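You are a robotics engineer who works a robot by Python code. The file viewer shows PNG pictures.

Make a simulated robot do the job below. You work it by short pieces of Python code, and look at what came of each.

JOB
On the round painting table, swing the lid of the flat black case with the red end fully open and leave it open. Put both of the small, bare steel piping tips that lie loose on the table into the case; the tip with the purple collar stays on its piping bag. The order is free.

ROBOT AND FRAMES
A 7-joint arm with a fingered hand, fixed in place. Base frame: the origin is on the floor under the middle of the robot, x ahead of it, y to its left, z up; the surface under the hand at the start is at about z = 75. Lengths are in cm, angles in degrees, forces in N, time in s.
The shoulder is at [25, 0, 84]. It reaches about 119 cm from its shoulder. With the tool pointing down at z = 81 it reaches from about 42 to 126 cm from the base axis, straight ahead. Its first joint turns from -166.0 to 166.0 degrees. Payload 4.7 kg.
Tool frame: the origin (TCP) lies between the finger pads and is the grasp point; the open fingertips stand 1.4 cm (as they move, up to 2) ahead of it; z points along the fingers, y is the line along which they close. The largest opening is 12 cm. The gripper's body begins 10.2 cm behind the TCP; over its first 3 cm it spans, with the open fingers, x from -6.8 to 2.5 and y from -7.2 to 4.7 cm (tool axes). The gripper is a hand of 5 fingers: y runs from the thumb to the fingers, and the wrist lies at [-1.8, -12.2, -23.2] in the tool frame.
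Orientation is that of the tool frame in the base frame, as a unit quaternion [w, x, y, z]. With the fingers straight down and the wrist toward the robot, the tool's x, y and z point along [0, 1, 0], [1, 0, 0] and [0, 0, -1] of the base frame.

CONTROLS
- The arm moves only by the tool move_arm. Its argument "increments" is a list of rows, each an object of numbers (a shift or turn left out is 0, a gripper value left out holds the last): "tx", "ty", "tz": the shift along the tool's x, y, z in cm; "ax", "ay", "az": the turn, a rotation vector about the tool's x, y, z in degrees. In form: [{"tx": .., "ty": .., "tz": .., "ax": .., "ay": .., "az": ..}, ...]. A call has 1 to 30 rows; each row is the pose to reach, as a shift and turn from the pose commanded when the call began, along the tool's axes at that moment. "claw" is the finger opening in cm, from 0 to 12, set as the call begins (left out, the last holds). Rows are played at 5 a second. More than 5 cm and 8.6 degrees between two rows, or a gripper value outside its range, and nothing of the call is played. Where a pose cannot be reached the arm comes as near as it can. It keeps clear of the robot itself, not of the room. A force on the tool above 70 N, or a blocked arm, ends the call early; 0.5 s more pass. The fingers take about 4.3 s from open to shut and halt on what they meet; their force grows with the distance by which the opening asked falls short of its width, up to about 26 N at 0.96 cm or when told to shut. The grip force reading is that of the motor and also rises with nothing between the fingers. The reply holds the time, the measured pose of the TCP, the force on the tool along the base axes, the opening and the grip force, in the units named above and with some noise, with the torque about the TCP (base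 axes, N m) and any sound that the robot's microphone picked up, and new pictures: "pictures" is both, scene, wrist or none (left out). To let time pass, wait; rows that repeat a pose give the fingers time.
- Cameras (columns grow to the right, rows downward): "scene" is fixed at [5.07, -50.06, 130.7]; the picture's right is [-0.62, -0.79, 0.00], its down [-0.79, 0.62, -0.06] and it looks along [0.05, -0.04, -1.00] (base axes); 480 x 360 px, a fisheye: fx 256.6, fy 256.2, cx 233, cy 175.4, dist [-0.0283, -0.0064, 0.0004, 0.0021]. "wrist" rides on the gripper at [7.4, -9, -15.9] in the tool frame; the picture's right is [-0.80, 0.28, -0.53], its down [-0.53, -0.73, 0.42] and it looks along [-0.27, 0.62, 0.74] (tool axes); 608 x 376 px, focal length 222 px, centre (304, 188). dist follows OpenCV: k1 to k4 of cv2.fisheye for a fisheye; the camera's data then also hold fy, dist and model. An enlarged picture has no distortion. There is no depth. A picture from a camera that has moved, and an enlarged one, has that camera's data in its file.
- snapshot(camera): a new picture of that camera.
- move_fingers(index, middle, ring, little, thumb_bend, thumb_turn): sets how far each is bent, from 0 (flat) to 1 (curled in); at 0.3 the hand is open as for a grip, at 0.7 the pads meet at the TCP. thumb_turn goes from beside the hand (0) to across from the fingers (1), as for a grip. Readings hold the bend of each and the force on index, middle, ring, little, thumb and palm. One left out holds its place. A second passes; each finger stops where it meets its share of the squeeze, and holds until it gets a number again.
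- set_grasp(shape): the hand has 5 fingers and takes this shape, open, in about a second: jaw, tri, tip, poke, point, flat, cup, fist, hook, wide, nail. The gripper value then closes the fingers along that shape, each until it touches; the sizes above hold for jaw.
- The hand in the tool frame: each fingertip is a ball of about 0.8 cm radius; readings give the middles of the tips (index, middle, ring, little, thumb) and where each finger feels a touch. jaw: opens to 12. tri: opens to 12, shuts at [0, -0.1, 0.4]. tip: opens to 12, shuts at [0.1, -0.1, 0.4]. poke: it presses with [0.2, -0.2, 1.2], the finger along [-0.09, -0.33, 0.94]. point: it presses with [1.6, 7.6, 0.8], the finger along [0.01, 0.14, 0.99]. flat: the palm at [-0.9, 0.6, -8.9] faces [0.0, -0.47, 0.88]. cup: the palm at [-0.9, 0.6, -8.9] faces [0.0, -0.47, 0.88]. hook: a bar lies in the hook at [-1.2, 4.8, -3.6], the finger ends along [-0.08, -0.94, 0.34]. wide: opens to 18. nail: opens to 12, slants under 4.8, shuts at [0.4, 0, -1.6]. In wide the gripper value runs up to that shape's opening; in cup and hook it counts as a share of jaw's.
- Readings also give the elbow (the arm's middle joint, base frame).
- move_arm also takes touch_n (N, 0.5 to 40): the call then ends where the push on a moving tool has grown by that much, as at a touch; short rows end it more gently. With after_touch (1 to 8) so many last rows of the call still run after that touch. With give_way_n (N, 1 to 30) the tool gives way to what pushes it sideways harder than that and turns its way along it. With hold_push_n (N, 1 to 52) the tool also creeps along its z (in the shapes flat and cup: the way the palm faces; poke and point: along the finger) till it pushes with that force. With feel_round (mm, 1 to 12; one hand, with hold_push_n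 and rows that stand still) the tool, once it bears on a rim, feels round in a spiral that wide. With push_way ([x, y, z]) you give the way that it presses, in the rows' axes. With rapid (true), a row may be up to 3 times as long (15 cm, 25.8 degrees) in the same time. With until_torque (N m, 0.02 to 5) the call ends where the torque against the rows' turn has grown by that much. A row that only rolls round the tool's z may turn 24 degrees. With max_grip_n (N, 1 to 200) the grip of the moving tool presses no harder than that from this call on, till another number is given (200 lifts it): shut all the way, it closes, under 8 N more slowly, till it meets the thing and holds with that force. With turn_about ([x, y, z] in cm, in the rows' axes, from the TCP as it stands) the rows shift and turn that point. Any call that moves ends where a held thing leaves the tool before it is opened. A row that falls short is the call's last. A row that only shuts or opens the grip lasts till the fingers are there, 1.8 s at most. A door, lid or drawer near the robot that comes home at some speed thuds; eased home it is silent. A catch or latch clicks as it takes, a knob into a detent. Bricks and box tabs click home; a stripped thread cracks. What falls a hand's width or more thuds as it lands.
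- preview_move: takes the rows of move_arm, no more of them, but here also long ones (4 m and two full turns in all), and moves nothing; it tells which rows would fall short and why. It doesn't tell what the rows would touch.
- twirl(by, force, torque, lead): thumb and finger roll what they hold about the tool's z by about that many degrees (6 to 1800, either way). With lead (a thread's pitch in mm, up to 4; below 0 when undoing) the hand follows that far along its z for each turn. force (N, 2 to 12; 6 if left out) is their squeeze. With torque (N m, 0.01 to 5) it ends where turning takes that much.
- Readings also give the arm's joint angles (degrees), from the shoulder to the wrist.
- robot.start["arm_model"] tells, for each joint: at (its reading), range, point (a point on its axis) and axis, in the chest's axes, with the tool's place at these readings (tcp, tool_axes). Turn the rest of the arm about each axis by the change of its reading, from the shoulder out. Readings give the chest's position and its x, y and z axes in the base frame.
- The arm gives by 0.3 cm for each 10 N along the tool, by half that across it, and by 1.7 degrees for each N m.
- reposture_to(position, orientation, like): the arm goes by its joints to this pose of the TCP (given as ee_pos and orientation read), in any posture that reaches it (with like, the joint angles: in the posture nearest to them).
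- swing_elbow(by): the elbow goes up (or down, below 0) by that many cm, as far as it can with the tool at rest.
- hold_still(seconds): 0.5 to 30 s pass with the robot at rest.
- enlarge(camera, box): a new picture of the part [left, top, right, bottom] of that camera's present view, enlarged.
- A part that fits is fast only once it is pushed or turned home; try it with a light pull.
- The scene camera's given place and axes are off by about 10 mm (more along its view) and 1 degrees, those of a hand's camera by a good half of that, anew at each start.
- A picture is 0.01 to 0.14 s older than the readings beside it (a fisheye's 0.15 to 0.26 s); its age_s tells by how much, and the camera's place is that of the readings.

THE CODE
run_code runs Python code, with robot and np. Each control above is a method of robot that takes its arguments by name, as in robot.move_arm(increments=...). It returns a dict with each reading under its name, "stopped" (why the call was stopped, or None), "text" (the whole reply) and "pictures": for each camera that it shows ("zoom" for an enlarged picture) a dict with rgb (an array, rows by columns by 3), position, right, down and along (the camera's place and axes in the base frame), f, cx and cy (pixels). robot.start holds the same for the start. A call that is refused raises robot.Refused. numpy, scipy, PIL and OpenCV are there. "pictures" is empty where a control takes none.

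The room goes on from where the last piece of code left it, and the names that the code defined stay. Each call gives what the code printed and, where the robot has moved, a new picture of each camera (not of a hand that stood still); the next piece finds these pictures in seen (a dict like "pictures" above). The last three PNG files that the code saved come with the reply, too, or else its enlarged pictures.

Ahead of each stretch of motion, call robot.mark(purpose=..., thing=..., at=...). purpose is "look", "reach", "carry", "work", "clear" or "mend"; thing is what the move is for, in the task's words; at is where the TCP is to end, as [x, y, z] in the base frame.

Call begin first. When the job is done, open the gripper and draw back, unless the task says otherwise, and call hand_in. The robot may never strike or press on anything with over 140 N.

Request:
begin()

```text
The code runs in /workdir/runs/start0.
time: 0.0
ee_pos: [33.02, -60.09, 103.13]
orientation: [0.0, 0.707, 0.708, 0.0]
force: [0.2, 0.5, 0.4]
torque: [0.0, 0.0, -0.03]
grip_width: 11.96
finger_force: 0.1
shape: jaw
bend: [0.3, 0.3, 0.3, 0.3, 0.3, 0.97]
finger forces: [0.1, 0.1, 0.1, 0.0, 0.0, 0.1]
fingertips: [[0.74, 6.81, 0.41], [-1.33, 6.81, 0.45], [-3.3, 6.92, -0.03], [-5.13, 6.66, -2.26], [-0.04, -6.9, 0.3]]
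joint angles: [94.0, 13.2, 8.9, 76.6, 37.0, 85.5, -98.4]
elbow: [23.71, -18.51, 128.74]
chest position: [25.14, -0.01, 83.95]
chest axes: [[1.0, 0.0004, -0.0001], [-0.0004, 1.0, 0.0001], [0.0001, -0.0001, 1.0]]
at 0 s; pictures: scene, wrist
```

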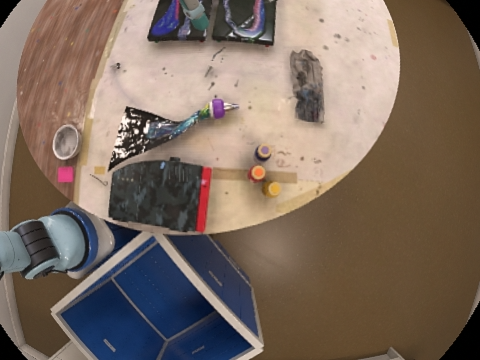

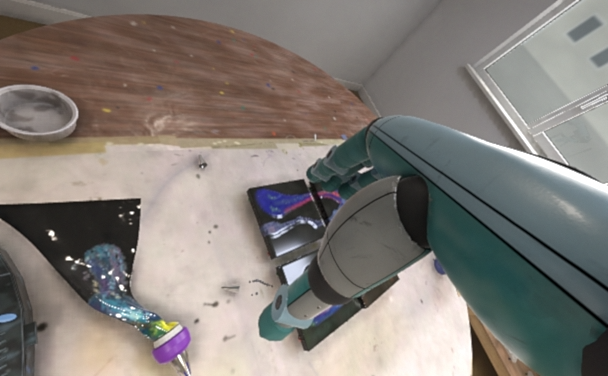

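```python
import json
from PIL import Image
s=robot.start
for k,v in s.items():
    if k not in('pictures','text'): print(k,v)
for k,v in s['pictures'].items():
    print(k,{a:b for a,b in v.items() if a!='rgb'})
def save(p,name,sc=1):
    im=Image.fromarray(np.asarray(p['rgb']).astype(np.uint8))
    if sc!=1: im=im.resize((int(im.width*sc),int(im.height*sc)),Image.LANCZOS)
    im.save(name)
z1=robot.enlarge(camera='scene',box=[40,0,400,270]);
print(z1['text'])
print({a:b for a,b in z1['pictures']['zoom'].items() if a!='rgb'}, z1['pictures']['zoom']['rgb'].shape)
z2=robot.enlarge(camera='scene',box=[80,130,230,250])
z3=robot.enlarge(camera='scene',box=[80,20,260,140])
```

```text
stopped None
time 0.0
ee_pos [33.02, -60.09, 103.13]
orientation [0.0, 0.707, 0.708, 0.0]
force [0.2, 0.5, 0.4]
torque [0.0, 0.0, -0.03]
grip_width 11.96
finger_force 0.1
shape jaw
bend [0.3, 0.3, 0.3, 0.3, 0.3, 0.97]
finger forces [0.1, 0.1, 0.1, 0.0, 0.0, 0.1]
fingertips [[0.74, 6.81, 0.41], [-1.33, 6.81, 0.45], [-3.3, 6.92, -0.03], [-5.13, 6.66, -2.26], [-0.04, -6.9, 0.3]]
joint angles [94.0, 13.2, 8.9, 76.6, 37.0, 85.5, -98.4]
elbow [23.71, -18.51, 128.74]
chest position [25.14, -0.01, 83.95]
chest axes [[1.0, 0.0004, -0.0001], [-0.0004, 1.0, 0.0001], [0.0001, -0.0001, 1.0]]
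arm_model {'at': [94.01, 13.17, 8.93, 76.55, 37.03, 85.51, -98.42], 'range': [[-164.0, 164.0], [-84.0, 118.0], [-26.0, 95.0], [2.0, 147.0], [-164.0, 164.0], [-115.0, 115.0], [-172.0, 172.0]], 'point': [[0.0, 0.01, -15.99], [-0.01, 0.01, 0.01], [-0.4, -5.53, 23.75], [-1.32, -18.6, 44.74], [-2.32, -32.89, 46.86], [-4.35, -61.88, 42.44], [-0.14, -61.88, 36.85]], 'axis': [[0.0001, -0.0001, -1.0], [0.9975, -0.07, 0.0001], [0.9975, -0.07, 0.0001], [0.9975, -0.07, 0.0001], [-0.0692, -0.9862, -0.1503], [0.79, -0.1462, 0.5954], [0.6019, 0.0001, -0.7986]], 'slides': [False, False, False, False, False, False, False], 'tcp': [7.9, -60.1, 19.22], 'tool_axes': [[-0.0003, 1.0, -0.0001], [1.0, 0.0003, 0.0001], [0.0001, -0.0001, -1.0]]}
scene {'position': array([  5.07, -50.06, 130.7 ]), 'right': array([-0.6163, -0.7875,  0.    ]), 'down': array([-0.7862,  0.6152, -0.0576]), 'along': array([ 0.0453, -0.0355, -0.9983]), 'f': 256.6, 'cx': 233.0, 'cy': 175.4, 'fy': 256.2, 'dist': array([-0.0283, -0.0064,  0.0004,  0.0021]), 'model': 'fisheye', 'age_s': 0.206}
wrist {'position': array([ 23.8 , -52.72, 119.11]), 'right': array([ 0.2795, -0.8035,  0.5257]), 'down': array([-0.7323, -0.5325, -0.4244]), 'along': array([ 0.621 , -0.2664, -0.7372]), 'f': 222.3, 'cx': 304.0, 'cy': 188.0, 'age_s': 0.029}
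0.81 times; it has an f, cx and cy of its own
{'position': array([  5.07, -50.06, 130.7 ]), 'right': array([-0.6163, -0.7875,  0.    ]), 'down': array([-0.7862,  0.6152, -0.0576]), 'along': array([ 0.0453, -0.0355, -0.9983]), 'f': 207.1, 'cx': 269.6, 'cy': 309.8, 'age_s': 0.206} (480, 480, 3)
at 0 s; pictures: 002_zoom.png, 003_zoom.png, 004_zoom.png
```

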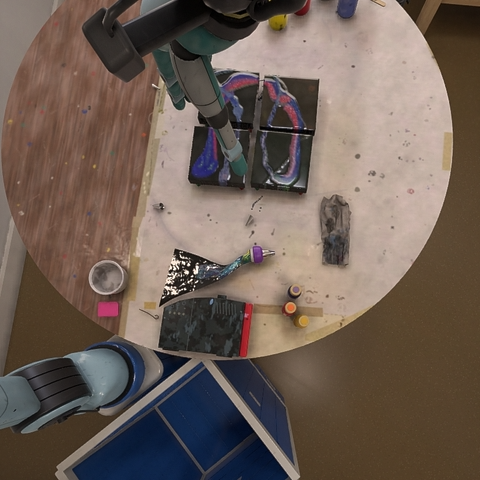

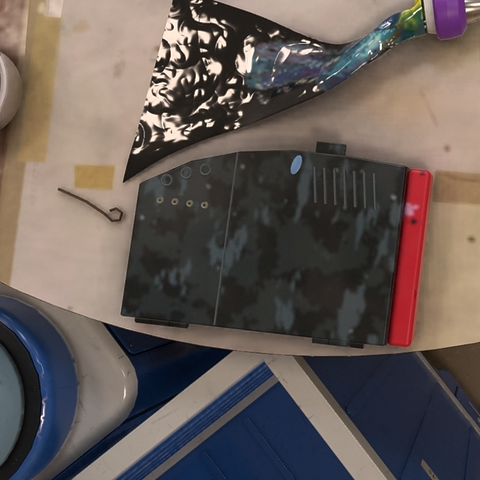

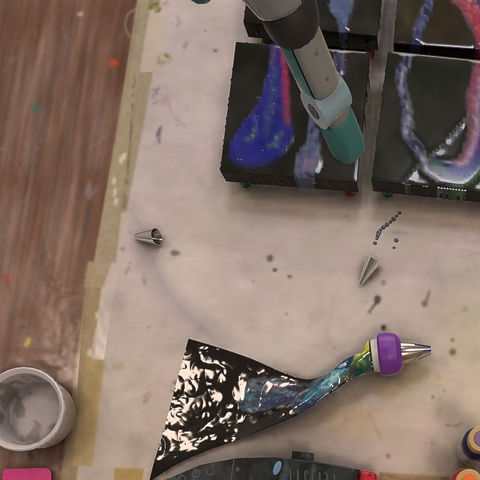

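```python
Z={}
def enl(name,cam,box):
    r=robot.enlarge(camera=cam,box=box); Z[name]=r['pictures']['zoom']; print(name,r['text'],Z[name]['rgb'].shape); return Z[name]
def ray(p,u,v):
    if p.get('model')=='fisheye':
        import cv2
        K=np.array([[p['f'],0,p['cx']],[0,p['fy'],p['cy']],[0,0,1.]])
        x,y=cv2.fisheye.undistortPoints(np.array([[[u,v]]],float),K,np.array(p['dist'],float))[0,0]
    else:
        x=(u-p['cx'])/p['f'];y=(v-p['cy'])/p['f']
    d=np.array(p['along'])+x*np.array(p['right'])+y*np.array(p['down'])
    return np.array(p['position'],float),d/np.linalg.norm(d)
def onz(p,u,v,z=75.):
    o,d=ray(p,u,v); return o+d*(z-o[2])/d[2]
def proj(p,X):
    d=np.array(X,float)-p['position']; a=d@p['along']
    return np.array([p['cx']+p['f']*(d@p['right'])/a,p['cy']+p['f']*(d@p['down'])/a])
def tri(*rs):
    A=np.zeros((3,3));b=np.zeros(3)
    for o,d in rs:
        M=np.eye(3)-np.outer(d,d);A+=M;b+=M@o
    X=np.linalg.solve(A,b)
    return X,[float(np.linalg.norm(np.cross(X-o,d))) for o,d in rs]
np.set_printoptions(precision=2,suppress=True)
enl('tA','scene',[98,46,138,86]);enl('tB','scene',[192,62,232,102]);enl('tab','scene',[155,140,215,200])
```

```text
tA 6.98 times; it has an f, cx and cy of its own (480, 480, 3)
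tB 6.98 times; it has an f, cx and cy of its own (480, 480, 3)
tab 6.98 times; it has an f, cx and cy of its own (480, 480, 3)
at 0 s; pictures: 005_zoom.png, 006_zoom.png, 007_zoom.png
```

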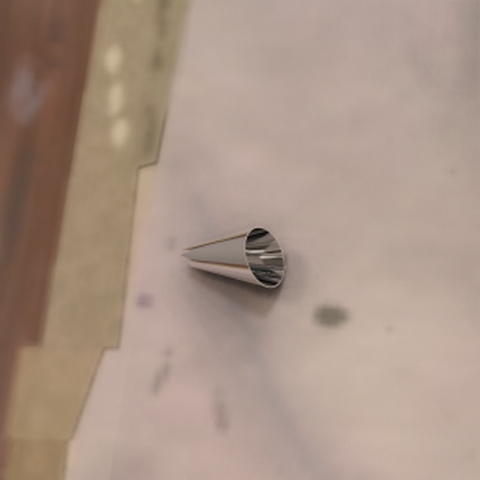

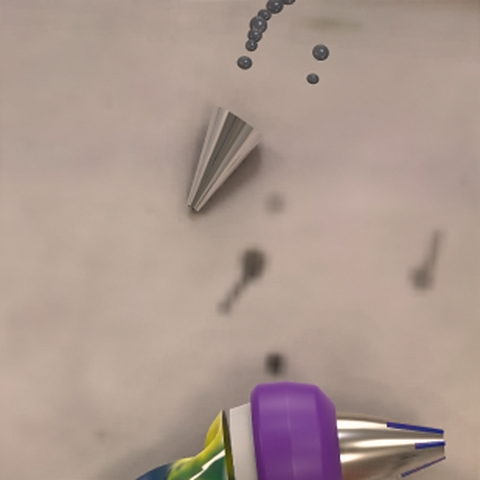

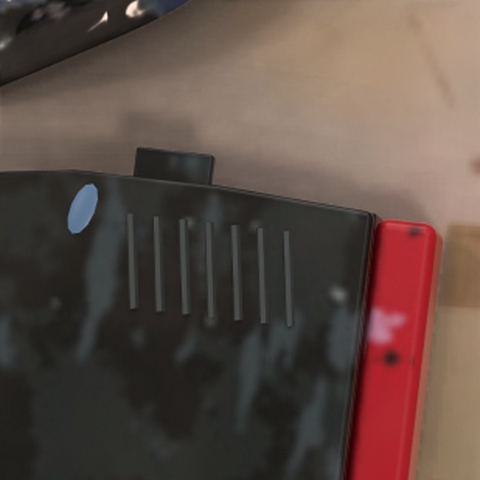

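```python
enl('wA','wrist',[170,135,230,195]);enl('wB','wrist',[195,255,265,325]);enl('wC','wrist',[0,190,190,376])
```

```text
wA 6.27 times; it has an f, cx and cy of its own (376, 608, 3)
wB 5.37 times; it has an f, cx and cy of its own (376, 608, 3)
wC 2.02 times; it has an f, cx and cy of its own (376, 608, 3)
at 0 s; pictures: 008_zoom.png, 009_zoom.png, 010_zoom.png
```

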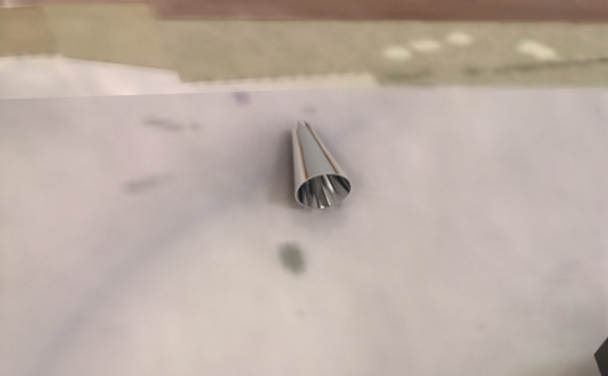

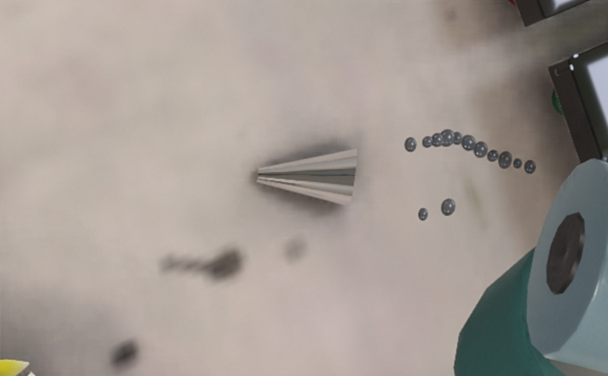

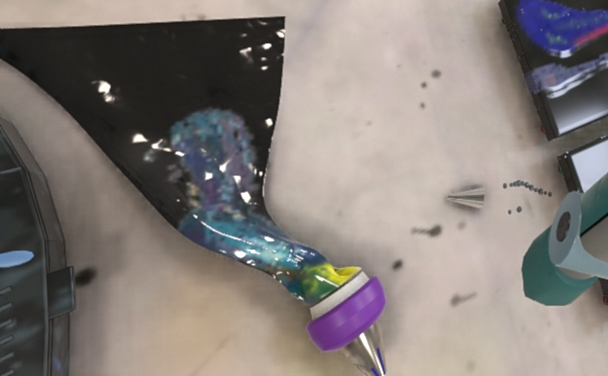

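```python
def T(a,ua,b,ub):
    X,e=tri(ray(Z[a],*ua),ray(Z[b],*ub)); return X,np.round(e,2)
print('spot A',T('tA',(331,315),'wA',(291,257)))
print('purple spot',T('tA',(145,300),'wA',(241,97)))
print('tipA pt',T('tA',(184,256),'wA',(301,123)))
print('tipA mouth',T('tA',(265,258),'wA',(323,191)))
print('tipB pt',T('tB',(193,209),'wB',(257,175)))
print('bead',T('tB',(244,62),'wB',(410,144)))
print('bead',T('tB',(320,52),'wB',(447,207)))
print('spot',T('tB',(252,263),'wB',(226,264)))
print('spot',T('tB',(275,363),'wB',(124,353)))
enl('wT','wrist',[0,290,86,376]); enl('wD','wrist',[0,230,100,330]); enl('hinge','scene',[100,190,220,250])
```

```text
spot A (array([ 50.66, -45.8 ,  69.17]), array([0.69, 0.69]))
purple spot (array([ 54.64, -41.04,  70.12]), array([0.79, 0.79]))
tipA pt (array([ 55.71, -42.99,  69.24]), array([0.74, 0.74]))
tipA mouth (array([ 53.46, -45.24,  69.64]), array([0.69, 0.69]))
tipB pt (array([ 31.99, -61.87,  70.4 ]), array([0.22, 0.22]))
bead (array([ 35.3 , -66.73,  69.85]), array([0.1, 0.1]))
bead (array([ 33.74, -68.95,  70.3 ]), array([0.06, 0.06]))
spot (array([ 29.04, -62.22,  70.85]), array([0.21, 0.21]))
spot (array([ 25.65, -60.53,  71.33]), array([0.29, 0.29]))
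wT 4.37 times; it has an f, cx and cy of its own (376, 608, 3)
wD 3.76 times; it has an f, cx and cy of its own (376, 608, 3)
hinge 3.42 times; it has an f, cx and cy of its own (480, 480, 3)
at 0 s; pictures: 011_zoom.png, 012_zoom.png, 013_zoom.png
```

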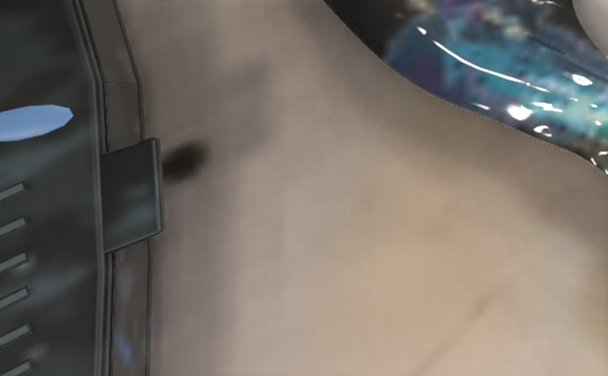

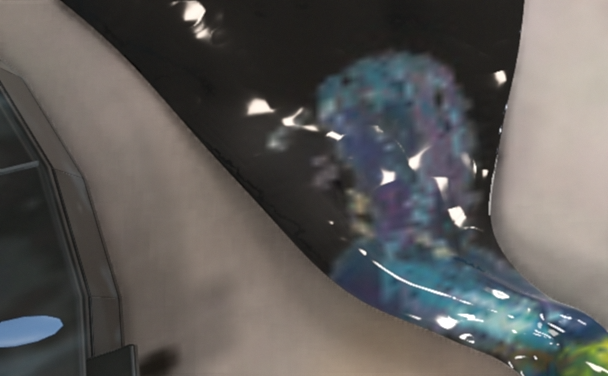

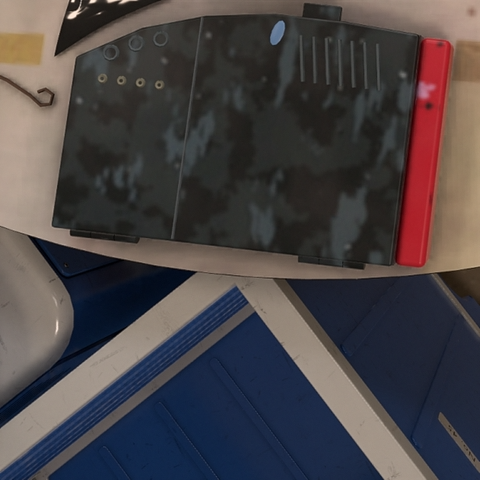

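```python
print('tab c1',T('tab',(137,148),'wT',(158,138)),T('tab',(214,156),'wT',(162,231)))
print('oval',T('tab',(83,208),'wT',(35,122)))
for z in (75,77.5):
  for n,uv in dict(hl=(52,227),hr=(394,265),fr=(420,35),fl=(76,57),redh=(424,267),redf=(450,42),tab1=(304,4),tab2=(342,8),h1=(72,237),h2=(363,268)).items():
    print(z,n,onz(Z['hinge'],*uv,z))
print(onz(Z['tA'],184,256,75.2),onz(Z['tA'],265,258,75.9),onz(Z['tB'],193,209,75.2),onz(Z['tB'],238,120,75.9))
print(onz(Z['wA'],301,123,75.2),onz(Z['wA'],323,191,75.9),onz(Z['wB'],257,175,75.2),onz(Z['wB'],355,176,75.9))
enl('all','scene',[0,0,480,360]); enl('low','scene',[0,170,290,360]); enl('hand','scene',[130,0,250,60])
```

```text
tab c1 (array([ 19.49, -43.08,  75.81]), array([0.54, 0.54])) (array([ 17.81, -44.77,  75.88]), array([0.57, 0.57]))
oval (array([ 19.04, -40.65,  75.92]), array([0.56, 0.56]))
75 hl [ 18.   -22.43  75.  ]
75 hr [  2.86 -37.93  75.  ]
75 fr [ 13.33 -48.07  75.  ]
75 fl [ 25.71 -29.97  75.  ]
75 redh [  1.6  -39.34  75.  ]
75 redf [ 11.8 -49.3  75. ]
75 tab1 [ 19.47 -43.45  75.  ]
75 tab2 [ 17.77 -45.21  75.  ]
75 h1 [ 16.72 -23.05  75.  ]
75 h2 [  3.91 -36.29  75.  ]
77.5 hl [ 17.42 -23.67  77.5 ]
77.5 hr [  2.96 -38.48  77.5 ]
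77.5 fr [ 12.96 -48.16  77.5 ]
77.5 fl [ 24.78 -30.88  77.5 ]
77.5 redh [  1.76 -39.82  77.5 ]
77.5 redf [ 11.5  -49.34  77.5 ]
77.5 tab1 [ 18.82 -43.75  77.5 ]
77.5 tab2 [ 17.2  -45.42  77.5 ]
77.5 h1 [ 16.2  -24.26  77.5 ]
77.5 h2 [  3.97 -36.91  77.5 ]
[ 50.24 -44.2   75.2 ] [ 48.04 -46.25  75.9 ] [ 29.85 -61.13  75.2 ] [ 30.94 -63.86  75.9 ]
[ 52.4 -43.6  75.2] [ 50.12 -45.66  75.9 ] [ 31.19 -60.77  75.2 ] [ 32.25 -63.61  75.9 ]
all 0.44 times; it has an f, cx and cy of its own (480, 480, 3)
low 0.77 times; it has an f, cx and cy of its own (480, 480, 3)
hand 3.05 times; it has an f, cx and cy of its own (480, 480, 3)
at 0 s; pictures: 014_zoom.png, 015_zoom.png, 016_zoom.png
```

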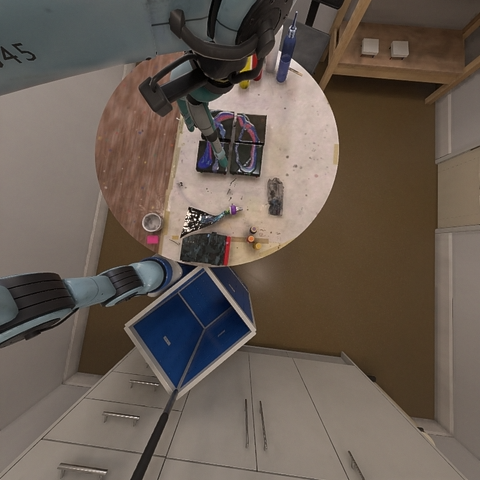

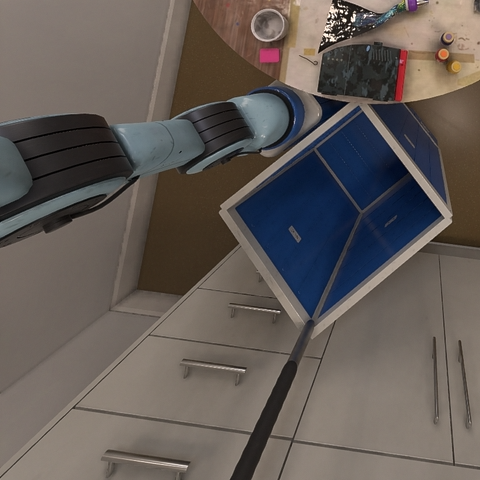

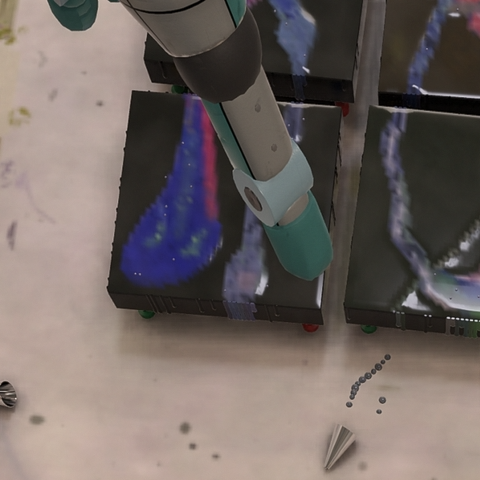

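```python
import cv2,time
for k in ('wA','wB','wC','wT','wD'): print(k,Z[k]['position'],np.round(Z[k]['along']*100,2),Z[k]['f'],Z[k]['cx'],Z[k]['cy'])
def tiles(cam,x0,y0,x1,y1,w,h):
    out=[]
    for y in np.arange(y0,y1-h+1,h):
        for x in np.arange(x0,x1-w+1,w):
            out.append(robot.enlarge(camera=cam,box=[int(x),int(y),int(x+w),int(y+h)])['pictures']['zoom'])
    return out
t0=time.time()
TS=tiles('scene',10,0,410,240,80,80); TW0=tiles('wrist',0,0,456,376,152,94)
print(time.time()-t0,len(TS),len(TW0))
X0,X1,Y0,Y1,RES=-15,95,-105,-5,0.08
def ortho(ts,z=75.,X0=X0,X1=X1,Y0=Y0,Y1=Y1,RES=RES):
    xs=np.arange(X0,X1,RES);ys=np.arange(Y1,Y0,-RES)
    gx,gy=np.meshgrid(xs,ys);P=np.stack([gx,gy,np.full_like(gx,z)],-1).astype(np.float32)
    out=np.zeros(gx.shape+(3,),np.uint8);best=np.full(gx.shape,0.,np.float32)
    for p in ts:
        d=P-np.float32(p['position']);a=d@np.float32(p['along'])
        u=p['cx']+p['f']*(d@np.float32(p['right']))/a;v=p['cy']+p['f']*(d@np.float32(p['down']))/a
        H,W=p['rgb'].shape[:2]
        m=np.minimum(np.minimum(u,W-1-u),np.minimum(v,H-1-v));m[a<=0]=-1
        im=cv2.remap(np.asarray(p['rgb'],np.uint8),u.astype(np.float32),v.astype(np.float32),cv2.INTER_LINEAR)
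        k=m>best;out[k]=im[k];best[k]=m[k]
    return out
OS=ortho(TS);OW0=ortho(TW0)
Image.fromarray(OS).save('os.png');Image.fromarray(OW0).save('ow.png')
```

```text
wA [ 23.8  -52.72 119.11] [ 62.1  -26.64 -73.72] 1393.1 955.7 332.1
wB [ 23.8  -52.72 119.11] [ 62.1  -26.64 -73.72] 1194.1 701.5 -359.9
wC [ 23.8  -52.72 119.11] [ 62.1  -26.64 -73.72] 449.4 614.5 -4.0
wT [ 23.8  -52.72 119.11] [ 62.1  -26.64 -73.72] 971.9 1329.1 -446.0
wD [ 23.8  -52.72 119.11] [ 62.1  -26.64 -73.72] 835.8 1143.0 -157.9
16.009274005889893 15 12
at 0 s; pictures: os.png, ow.png
```

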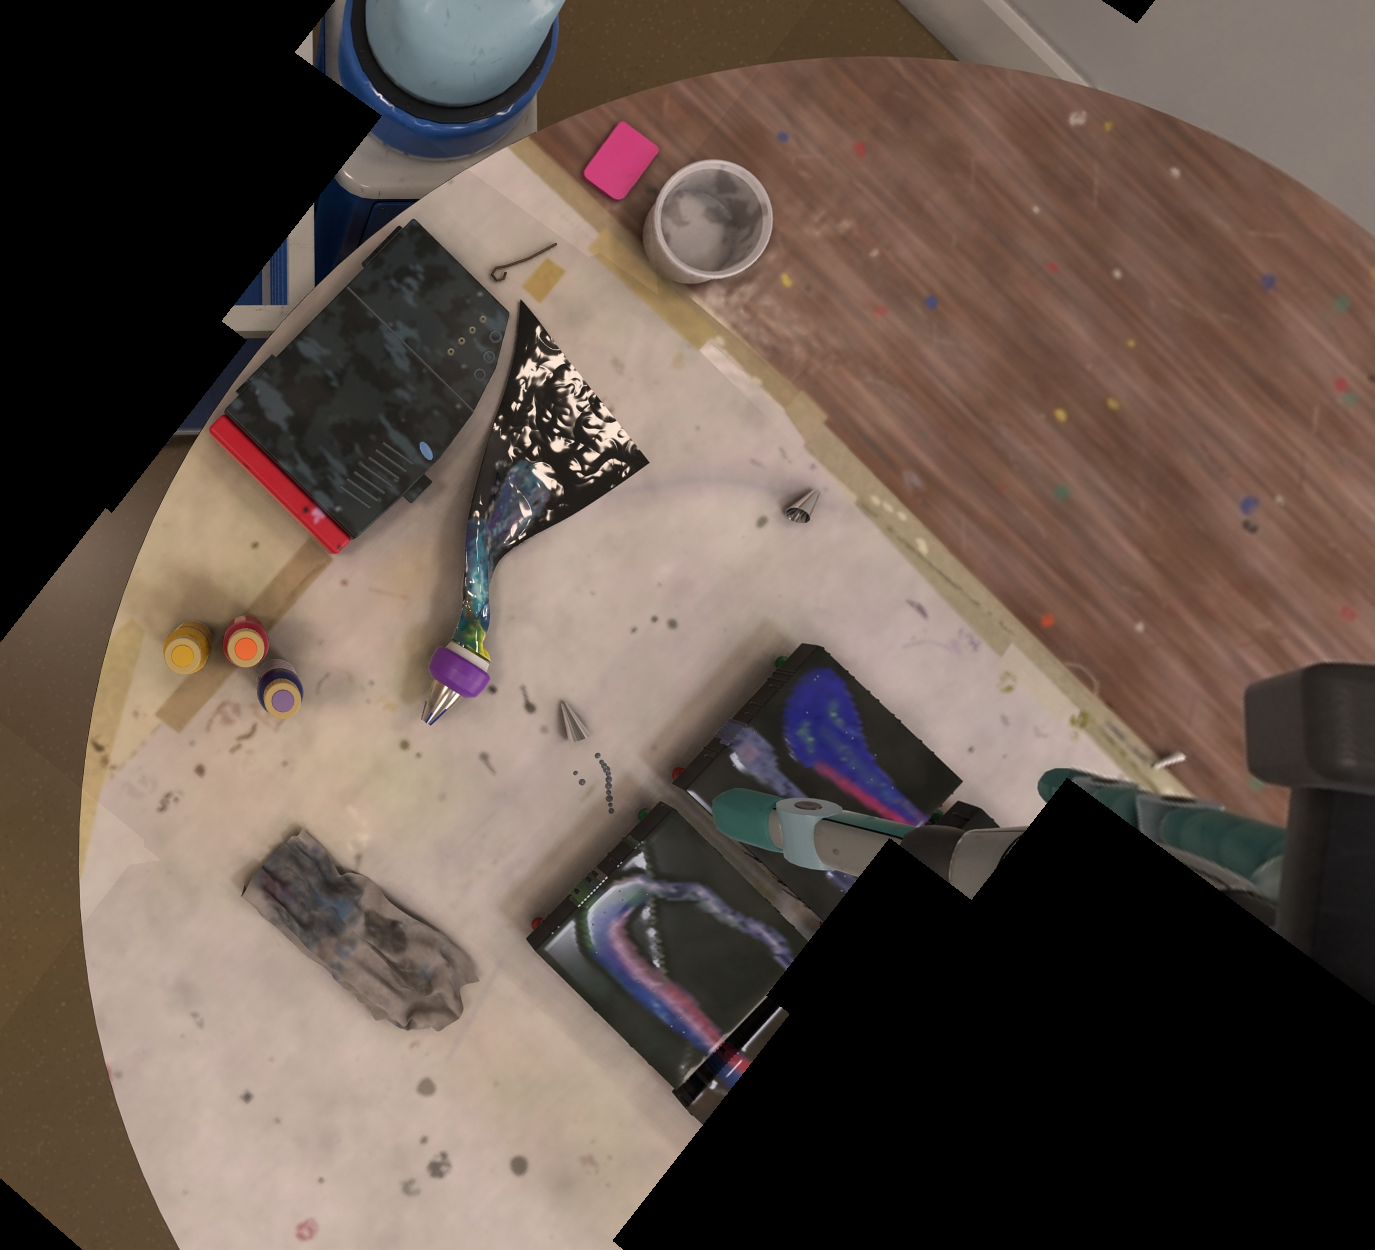

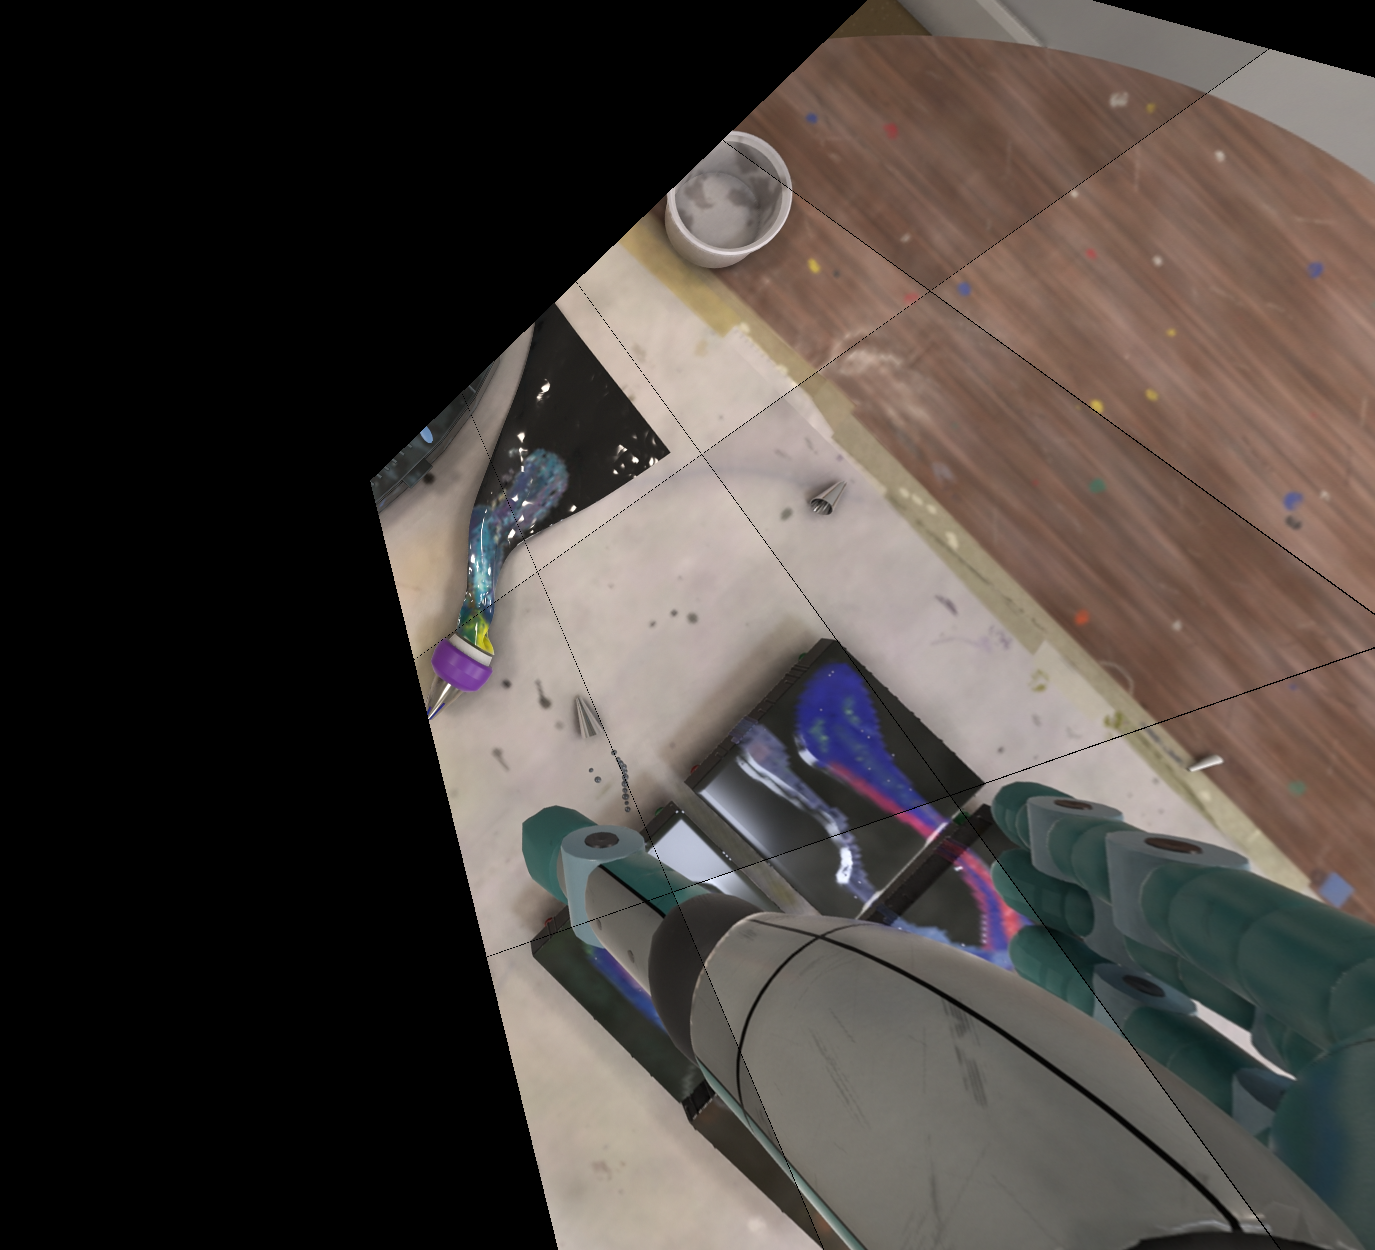

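```python
w=robot.start['pictures']['wrist']
u=proj(w,[-15+1206*.08,-5-763*.08,75]);print(u)
enl('x1','wrist',[int(u[0]-25),int(u[1]-25),int(u[0]+25),int(u[1]+25)])
enl('x2','scene',[85,0,125,30])
```

```text
[315.24 137.2 ]
x1 7.52 times; it has an f, cx and cy of its own (376, 608, 3)
x2 5.74 times; it has an f, cx and cy of its own (480, 480, 3)
at 0 s; pictures: 044_zoom.png, 045_zoom.png
```

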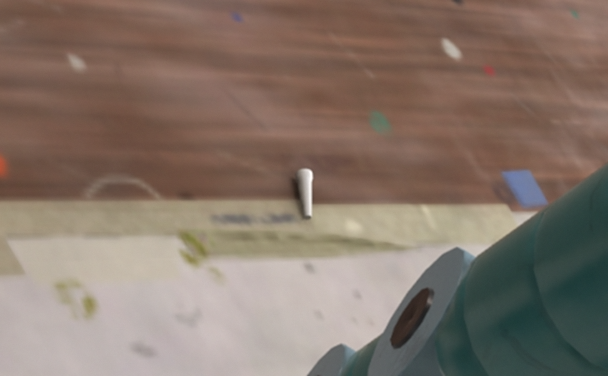

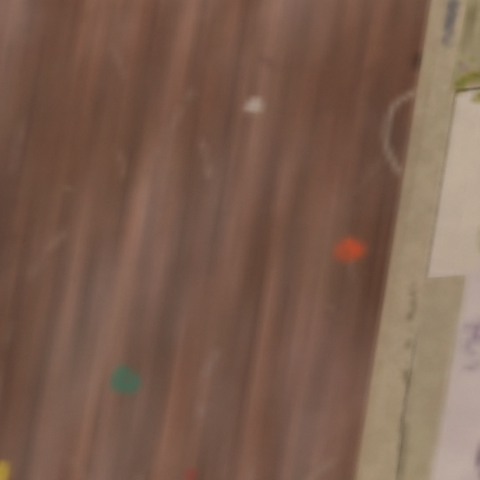

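```python
from scipy.spatial.transform import Rotation as Rot
from scipy.optimize import least_squares
def q2R(q): return Rot.from_quat([q[1],q[2],q[3],q[0]]).as_matrix()
def R2q(R):
    q=Rot.from_matrix(R).as_quat(); return [q[3],q[0],q[1],q[2]]
def o2w(u,v,z=75.): return np.array([X0+u*RES,Y1-v*RES,z])
pairs=[((783,137),(812,118)),((860,149),(892,130)),((786,280),(814,266)),((931,302),(964,289)),((1060,415),(1096,406)),((1113,404),(1152,395)),((1061,492),(1097,486)),((1048,620),(1082,618)),((1139,627),(1177,626)),((1268,282),(1315,270)),((1175,172),(1220,156)),((1077,118),(1119,99)),((762,521),(786,513)),((672,624),(692,618)),((654,619),(674,613)),((529,706),(544,702)),((493,689),(507,684)),((484,758),(497,753)),((970,749),(1000,750)),((1008,682),(1039,681)),((589,1161),(601,1168)),((917,608),(946,604))]
def refine(A,a,B,b,h=10,s=5):
    a=np.round(a).astype(int);b=np.round(b).astype(int)
    t=A[a[1]-h:a[1]+h+1,a[0]-h:a[0]+h+1];S=B[b[1]-h-s:b[1]+h+s+1,b[0]-h-s:b[0]+h+s+1]
    r=cv2.matchTemplate(S,t,cv2.TM_CCOEFF_NORMED);_,m,_,l=cv2.minMaxLoc(r);x,y=l;dx=dy=0
    if 0<x<2*s and 0<y<2*s:
        dx=.5*(r[y,x-1]-r[y,x+1])/(r[y,x-1]-2*r[y,x]+r[y,x+1]);dy=.5*(r[y-1,x]-r[y+1,x])/(r[y-1,x]-2*r[y,x]+r[y+1,x])
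    return np.array([b[0]-s+x+dx,b[1]-s+y+dy]),m
def camR(p):
    M=np.stack([p['right'],p['down'],p['along']],1);U,_,V=np.linalg.svd(M);return U@V
def ncoord(p,X):
    d=camR(p).T@(np.array(X)-p['position']);return d[:2]/d[2]
CAM={'s':TS[0],'w0':TW0[0]}
OBS=[] # (cam, id, normalized)
for i,(a,b) in enumerate(pairs):
    b2,m=refine(OS,a,OW0,b)
    if m<.7: b2=np.array(b,float)
    OBS+= [('s',i,ncoord(CAM['s'],o2w(*a))),('w0',i,ncoord(CAM['w0'],o2w(*b2)))]
def pose(p,e):
    R=camR(p);return np.array(p['position'])+R@e[:3],R@Rot.from_rotvec(np.radians(e[3:6])).as_matrix()
thumb=np.array(s['ee_pos'])+q2R(s['orientation'])@np.array(s['fingertips'][4])
p=Z['hand'];KNOWN=[('s',thumb,np.array([(302-p['cx'])/p['f'],(249-p['cy'])/p['f']]))]
def solve(sz=0.7):
    ids=sorted({o[1] for o in OBS})
    def res(x,full=False):
        es,ew,zt=x[:6],x[6:12],x[12]
        P={k:pose(c,es if k=='s' else ew) for k,c in CAM.items()}
        pts={}
        for c,i,nn in OBS:
            o,R=P[c];d=R@np.array([nn[0],nn[1],1]);pts.setdefault(i,[]).append((o+d*(zt-o[2])/d[2])[:2])
        r=[]
        for i in ids:
            a=np.array(pts[i]);r+=list(((a-a.mean(0))/0.04).ravel())
        if full: return {i:np.mean(pts[i],0) for i in ids},np.std(r)*.04
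        for c,X,nn in KNOWN:
            o,R=P[c];d=R.T@(X-o);r+=list((d[:2]/d[2]-nn)*d[2]/0.3)
        r+=list(es/[.7,.7,1.2,.8,.8,.8])+list(ew/[.4,.4,.7,.5,.5,.5])+[(zt-75)/sz]
        return np.array(r)
    f=least_squares(res,np.r_[np.zeros(12),75.],loss='soft_l1',f_scale=2)
    pts,sd=res(f.x,True);print(f.x[:6],f.x[6:12],f.x[12],'sd',sd);print('sig',np.sqrt(np.diag(np.linalg.inv(f.jac.T@f.jac))));return f.x,pts
E,PTS=solve()
print(proj(Z['hand'],thumb),proj(w,thumb),thumb)
for z in (55,60,65,70): print(z,[onz(Z['low'],*uv,z)[:2] for uv in [(312,322),(222,208),(365,103),(450,213),(308,338)]])
o,d=ray(Z['low'],245,478);print(d/ -d[2])
o,d=ray(Z['all'],138,478);print(d/ -d[2])
```

```text
[-0.43 -0.11 -1.    0.33 -0.62  0.29] [ 0.14  0.19  0.15  0.28 -0.04  0.01] 75.04517535661766 sd 0.00979928419866103
sig [0.3  0.43 0.59 0.22 0.19 0.42 0.23 0.26 0.5  0.28 0.26 0.33 0.66]
[281.18 217.64] [275.91 320.08] [ 26.12 -60.14 102.83]
55 [array([-41.72,  36.96]), array([10.11, 40.01]), array([  8.15, -24.35]), array([-42.9 , -24.87]), array([-45.1 ,  41.19])]
60 [array([-38.63,  31.21]), array([ 9.78, 34.06]), array([  7.95, -26.05]), array([-39.73, -26.54]), array([-41.79,  35.17])]
65 [array([-35.53,  25.47]), array([ 9.44, 28.11]), array([  7.74, -27.75]), array([-36.56, -28.2 ]), array([-38.47,  29.14])]
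70 [array([-32.44,  19.72]), array([ 9.11, 22.16]), array([  7.54, -29.45]), array([-33.4 , -29.86]), array([-35.16,  23.11])]
[-0.96  1.77 -1.  ]
[-0.95  1.78 -1.  ]
at 0 s; pictures: none, as the robot has not moved
```

```python
def cor(p):
    isS=np.allclose(p['position'],CAM['s']['position'],atol=.05)
    o,R=pose(p,E[:6] if isS else E[6:12]);q=dict(p);q.update(position=o,right=R[:,0],down=R[:,1],along=R[:,2]);return q
def T(a,ua,b,ub):
    X,e=tri(ray(cor(Z[a]),*ua),ray(cor(Z[b]),*ub)); return X,np.round(e,2)
def P(a,u,v,z): return onz(cor(Z[a]),u,v,z)
print('tab c1',T('tab',(137,148),'wT',(158,138)),T('tab',(214,156),'wT',(162,231)))
print('tab root',T('tab',(134,176),'wT',(103,155)),T('tab',(212,184),'wT',(106,253)))
print('oval',T('tab',(83,208),'wT',(30,123)))
print('tipA pt',T('tA',(184,256),'wA',(301,123)));print('tipA mouth',T('tA',(265,258),'wA',(323,191)))
print('tipB pt',T('tB',(193,209),'wB',(257,175)))
print('wall foot',P('wT',148,300,75.05),P('wT',143,85,75.05))
for n,uv in dict(hl=(52,227),hr=(394,265),fr=(420,35),fl=(76,57),redh=(424,267),redf=(450,42),tab1=(304,4),tab2=(342,8),h1=(72,237),h2=(363,268)).items():
    print(n,P('hinge',*uv,78.5))
def bright(p,name,g=2.2,sc=1.5):
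    a=(np.clip(np.asarray(p['rgb'],float)/255*g,0,1)*255).astype(np.uint8);save({'rgb':a},name,sc)
bright(enl('wT2','wrist',[0,310,60,360]),'a.png');bright(enl('h1','scene',[102,200,147,240]),'b.png');bright(enl('h2','scene',[168,200,213,240]),'c.png')
```

```text
tab c1 (array([ 19.99, -43.22,  77.95]), array([0.04, 0.04])) (array([ 18.36, -44.85,  77.94]), array([0.02, 0.02]))
tab root (array([ 19.36, -42.6 ,  78.01]), array([0., 0.])) (array([ 17.71, -44.26,  78.03]), array([0.05, 0.05]))
oval (array([ 19.52, -40.85,  78.07]), array([0.04, 0.04]))
tipA pt (array([ 52.7 , -43.63,  74.94]), array([0.01, 0.01]))
tipA mouth (array([ 50.33, -45.73,  75.74]), array([0., 0.]))
tipB pt (array([ 31.35, -60.91,  75.08]), array([0., 0.]))
wall foot [ 16.68 -45.13  75.05] [ 20.63 -41.35  75.05]
hl [ 18.52 -22.99  78.5 ]
hr [  3.92 -37.87  78.5 ]
fr [ 13.89 -47.61  78.5 ]
fl [ 25.9  -30.26  78.5 ]
redh [  2.71 -39.22  78.5 ]
redf [ 12.42 -48.78  78.5 ]
tab1 [ 19.81 -43.2   78.5 ]
tab2 [ 18.17 -44.88  78.5 ]
h1 [ 17.28 -23.59  78.5 ]
h2 [  4.93 -36.3   78.5 ]
wT2 7.52 times; it has an f, cx and cy of its own (376, 608, 3)
h1 6.98 times; it has an f, cx and cy of its own (480, 480, 3)
h2 6.98 times; it has an f, cx and cy of its own (480, 480, 3)
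at 0 s; pictures: a.png, b.png, c.png
```

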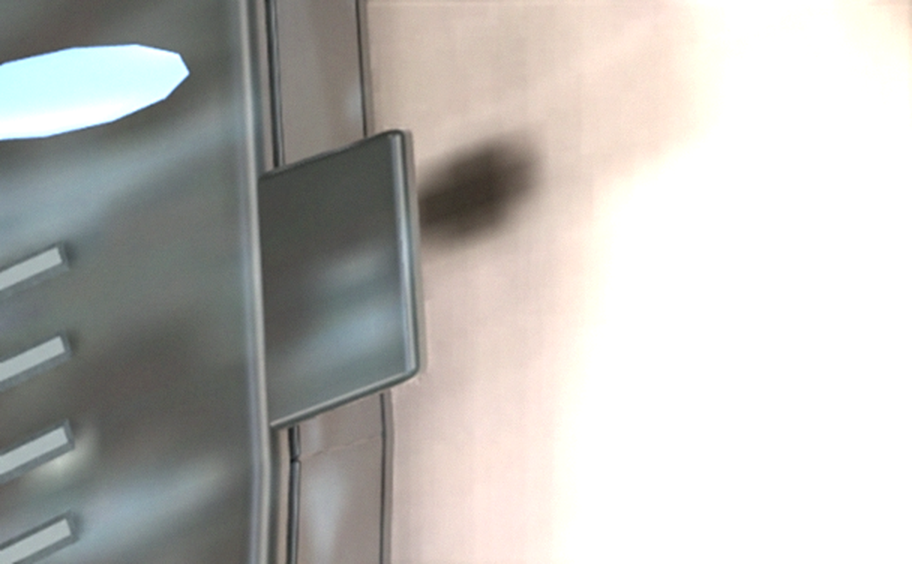

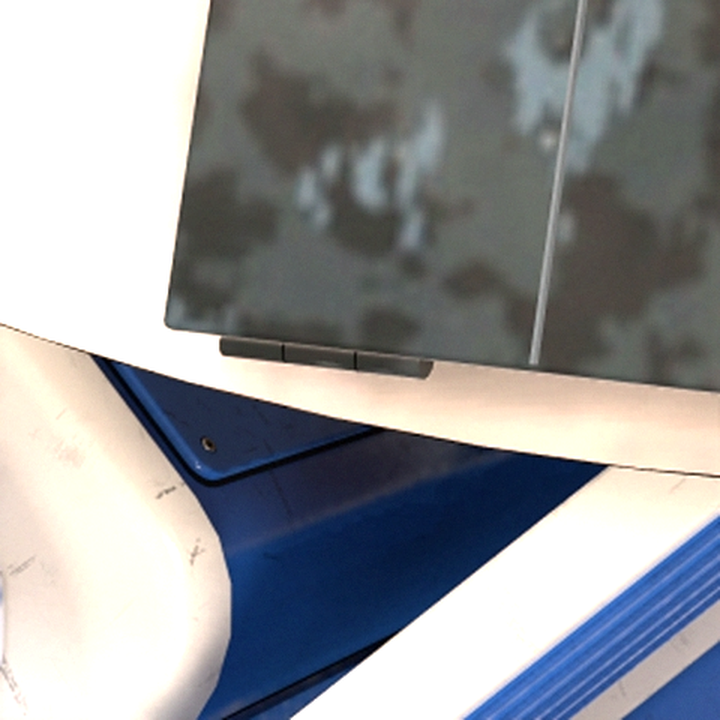

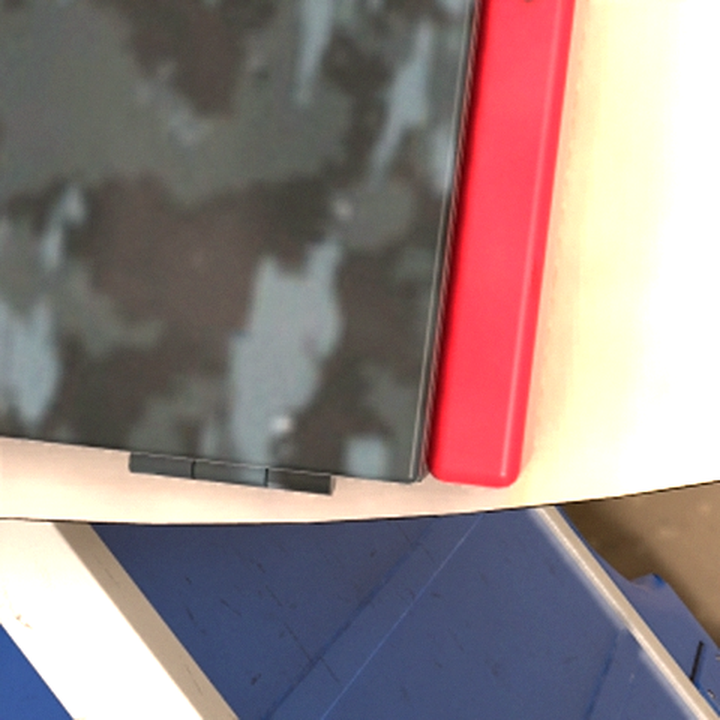

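```python
from scipy.spatial.transform import Slerp
from scipy.interpolate import PchipInterpolator
a1=P('h1',222/1.5,345/1.5,77.4);a2=P('h2',332/1.5,483/1.5,77.4);print(a1,a2)
hx=(a1-a2)/np.linalg.norm(a1-a2);nn_=np.array([hx[1],-hx[0],0]);UP=np.array([0,0,1.]);print(hx,nn_)
TAB=np.array([19.18,-44.03,77.6]);print('R',(TAB-a2)@nn_)
CMD=[np.array(s['ee_pos'],float),q2R(s['orientation'])]
LAST=s
def Rtool(ydir,tilt=0.):
    y=np.array([ydir[0],ydir[1],0.]);y/=np.linalg.norm(y);t=np.radians(tilt)
    Y=y*np.cos(t)-UP*np.sin(t);Zt=-y*np.sin(t)-UP*np.cos(t);return np.stack([np.cross(Y,Zt),Y,Zt],1)
def rows(poses,base=None):
    p0,R0=base or CMD;out=[]
    for p,R in poses:
        t=R0.T@(np.array(p)-p0);a=np.degrees(Rot.from_matrix(R0.T@R).as_rotvec())
        out.append(dict(zip(('tx','ty','tz','ax','ay','az'),[round(float(v),3) for v in (*t,*a)])))
    return out
def path(wps,v=3.,wv=6.,nmin=3,base=None):
    b=base or CMD
    ps=[b[0]]+[np.array(w[0],float) for w in wps];Rs=[b[1]]+[w[1] for w in wps]
    d=[max(np.linalg.norm(ps[i+1]-ps[i])/v,np.degrees(Rot.from_matrix(Rs[i].T@Rs[i+1]).magnitude())/wv,1e-3) for i in range(len(wps))]
    S=np.r_[0,np.cumsum(d)];n=max(nmin,int(np.ceil(S[-1]*1.3)))
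    tt=np.linspace(0,1,400);vel=np.minimum(1,np.minimum(tt,1-tt)/.22+.05);c=np.cumsum(vel);c=(c-c[0])/(c[-1]-c[0])
    u=np.clip(np.interp(np.arange(1,n+1)/n,tt,c)*S[-1],0,S[-1])
    pi=PchipInterpolator(S,np.array(ps));sl=Slerp(S,Rot.from_matrix(Rs))
    return [(pi(x),sl(x).as_matrix()) for x in u]
def show(r):
    print({k:r[k] for k in r if k not in('pictures','text','chest position','chest axes')})
def play(poses,**kw):
    global LAST
    r=robot.move_arm(increments=rows(poses),**kw);LAST=r
    if r['stopped'] or 'hold_push_n' in kw or 'give_way_n' in kw: CMD[:]=[np.array(r['ee_pos'],float),q2R(r['orientation'])]
    else: CMD[:]=[np.array(poses[-1][0],float),poses[-1][1]]
    show(r);return r
def idxpose(X,R,ft): return (np.array(X)-R@np.array(ft),R)
ft=[0.7,2.3,0.45]
R50=Rtool(nn_,50)
HP=a2+hx*((TAB-a2)@hx)
def arcpt(phi,r,off):
    f=np.radians(phi);return HP+r*(nn_*np.cos(f)+UP*np.sin(f))+off*(-nn_*np.sin(f)+UP*np.cos(f))
pre=idxpose(TAB+nn_*3+UP*5.5,R50,ft)
wp=[pre,idxpose(TAB-UP*1.4,R50,ft)]+[idxpose(arcpt(f,13.3,-.8),Rtool(nn_,t),ft) for f,t in [(40,50),(75,25),(110,0),(140,-20),(180,-30)]]
print(robot.preview_move(increments=rows(wp))['text']);print(len(path([pre])),pre[0])
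```

```text
[ 17.81 -23.15  77.4 ] [  4.97 -36.16  77.4 ]
[0.7  0.71 0.  ] [ 0.71 -0.7   0.  ]
R 15.642209321358301
would fall short: row 7 (row 7: joint 1 at its end (1 is at the shoulder); short by 7.9 cm and 9.0 degrees; no clear posture reaches the last pose from here; it does with the tool turned by [14.0, 1.0, 5.0] degrees about the base axes)
fingertips at the last pose, as now bent (base frame): [[1.2, -26.4, 80.6], [-0.1, -27.9, 80.5], [-1.6, -29.2, 81.0], [-3.8, -29.6, 82.8], [-7.7, -18.5, 73.8]]
15 [ 20.02 -45.84  85.15]
at 0 s; pictures: scene, wrist
```

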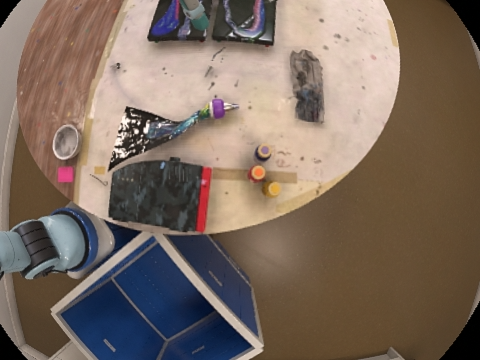

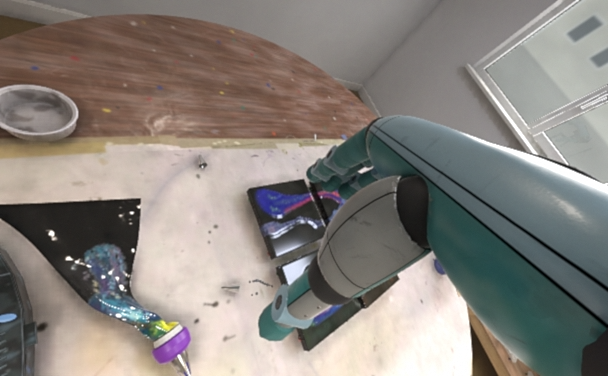

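```python
robot.mark(purpose='reach',thing='lid of the flat black case',at=[float(v) for v in pre[0]])
r=robot.set_grasp(shape='tip');show(r)
r=play(path([pre]),claw=3.0)
```

```text
{'stopped': None, 'time': 0.9, 'ee_pos': [32.98, -60.11, 103.14], 'orientation': [0.0, 0.707, 0.708, 0.0], 'force': [-0.5, -0.3, -0.2], 'torque': [0.02, 0.0, 0.04], 'grip_width': 11.61, 'finger_force': 0.1, 'shape': 'tip', 'bend': [0.32, 0.9, 0.94, 0.92, 0.31, 0.97], 'finger forces': [0.0, 0.1, 0.0, 0.0, 0.0, 0.0], 'fingertips': [[0.0, 6.32, 0.48], [-1.14, -0.43, -5.13], [-3.03, -0.76, -6.39], [-4.32, -1.09, -6.72], [0.0, -6.95, 0.21]], 'joint angles': [94.0, 13.2, 8.9, 76.6, 37.0, 85.5, -98.4], 'elbow': [23.71, -18.51, 128.74]}
{'stopped': None, 'time': 4.4, 'ee_pos': [19.85, -45.95, 85.08], 'orientation': [-0.387, 0.837, 0.35, -0.164], 'force': [0.2, 0.2, -0.3], 'torque': [-0.01, -0.02, -0.02], 'grip_width': 2.81, 'finger_force': 0.0, 'shape': 'tip', 'bend': [0.59, 0.93, 0.95, 0.96, 0.61, 1.0], 'finger forces': [0.1, 0.1, 0.0, 0.0, 0.0, 0.0], 'fingertips': [[0.0, 2.28, 0.45], [-0.93, -0.39, -5.62], [-2.98, -0.77, -6.64], [-4.32, -0.96, -7.41], [0.0, -2.31, 0.4]], 'joint angles': [89.3, 3.9, 19.5, 99.1, -9.9, 67.0, -40.2], 'elbow': [25.4, -15.22, 128.94], "joints allow a turn about the tool's z of": [160.0, -100.0]}
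at 4 s; pictures: scene, wrist
```

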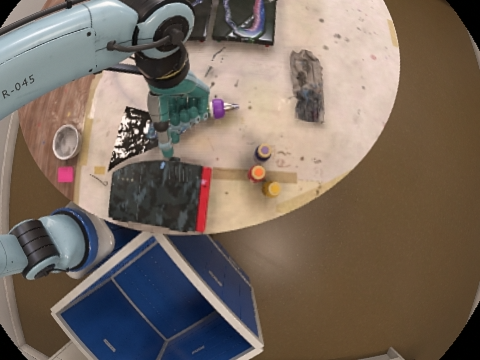

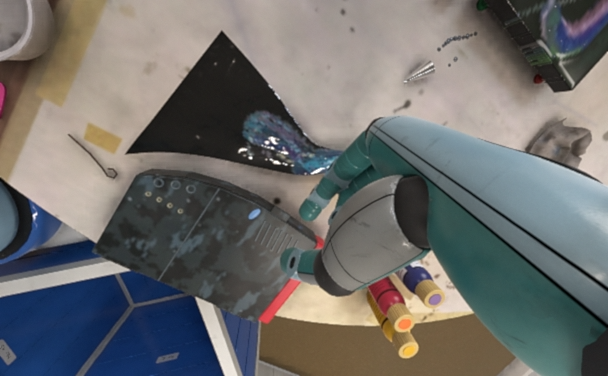

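```python
r=robot.snapshot(camera='wrist');print(r['text'][:600])
TW1=tiles('wrist',0,0,608,376,152,94)
print([ (tuple(p['position'])) for p in TW1[:3]],seen['wrist']['position'])
OSc=ortho([cor(p) for p in TS],E[12]);OW1=ortho([cor(p) for p in TW1],E[12]);OW0c=ortho([cor(p) for p in TW0],E[12])
Image.fromarray(((OSc.astype(int)+OW1)//2).astype(np.uint8)[100:1100,50:950]).save('a.png')
bright(enl('wT3','wrist',[235,160,355,280]),'b.png',1.6)
bright(enl('sT3','scene',[130,90,220,180]),'c.png',1.6)
```

```text
taken
[(np.float64(29.58), np.float64(-45.0), np.float64(102.03)), (np.float64(29.58), np.float64(-45.0), np.float64(102.03)), (np.float64(29.58), np.float64(-45.0), np.float64(102.03))] [ 29.58 -45.   102.03]
wT3 3.13 times; it has an f, cx and cy of its own (376, 608, 3)
sT3 4.72 times; it has an f, cx and cy of its own (480, 480, 3)
at 4 s; pictures: a.png, b.png, c.png
```

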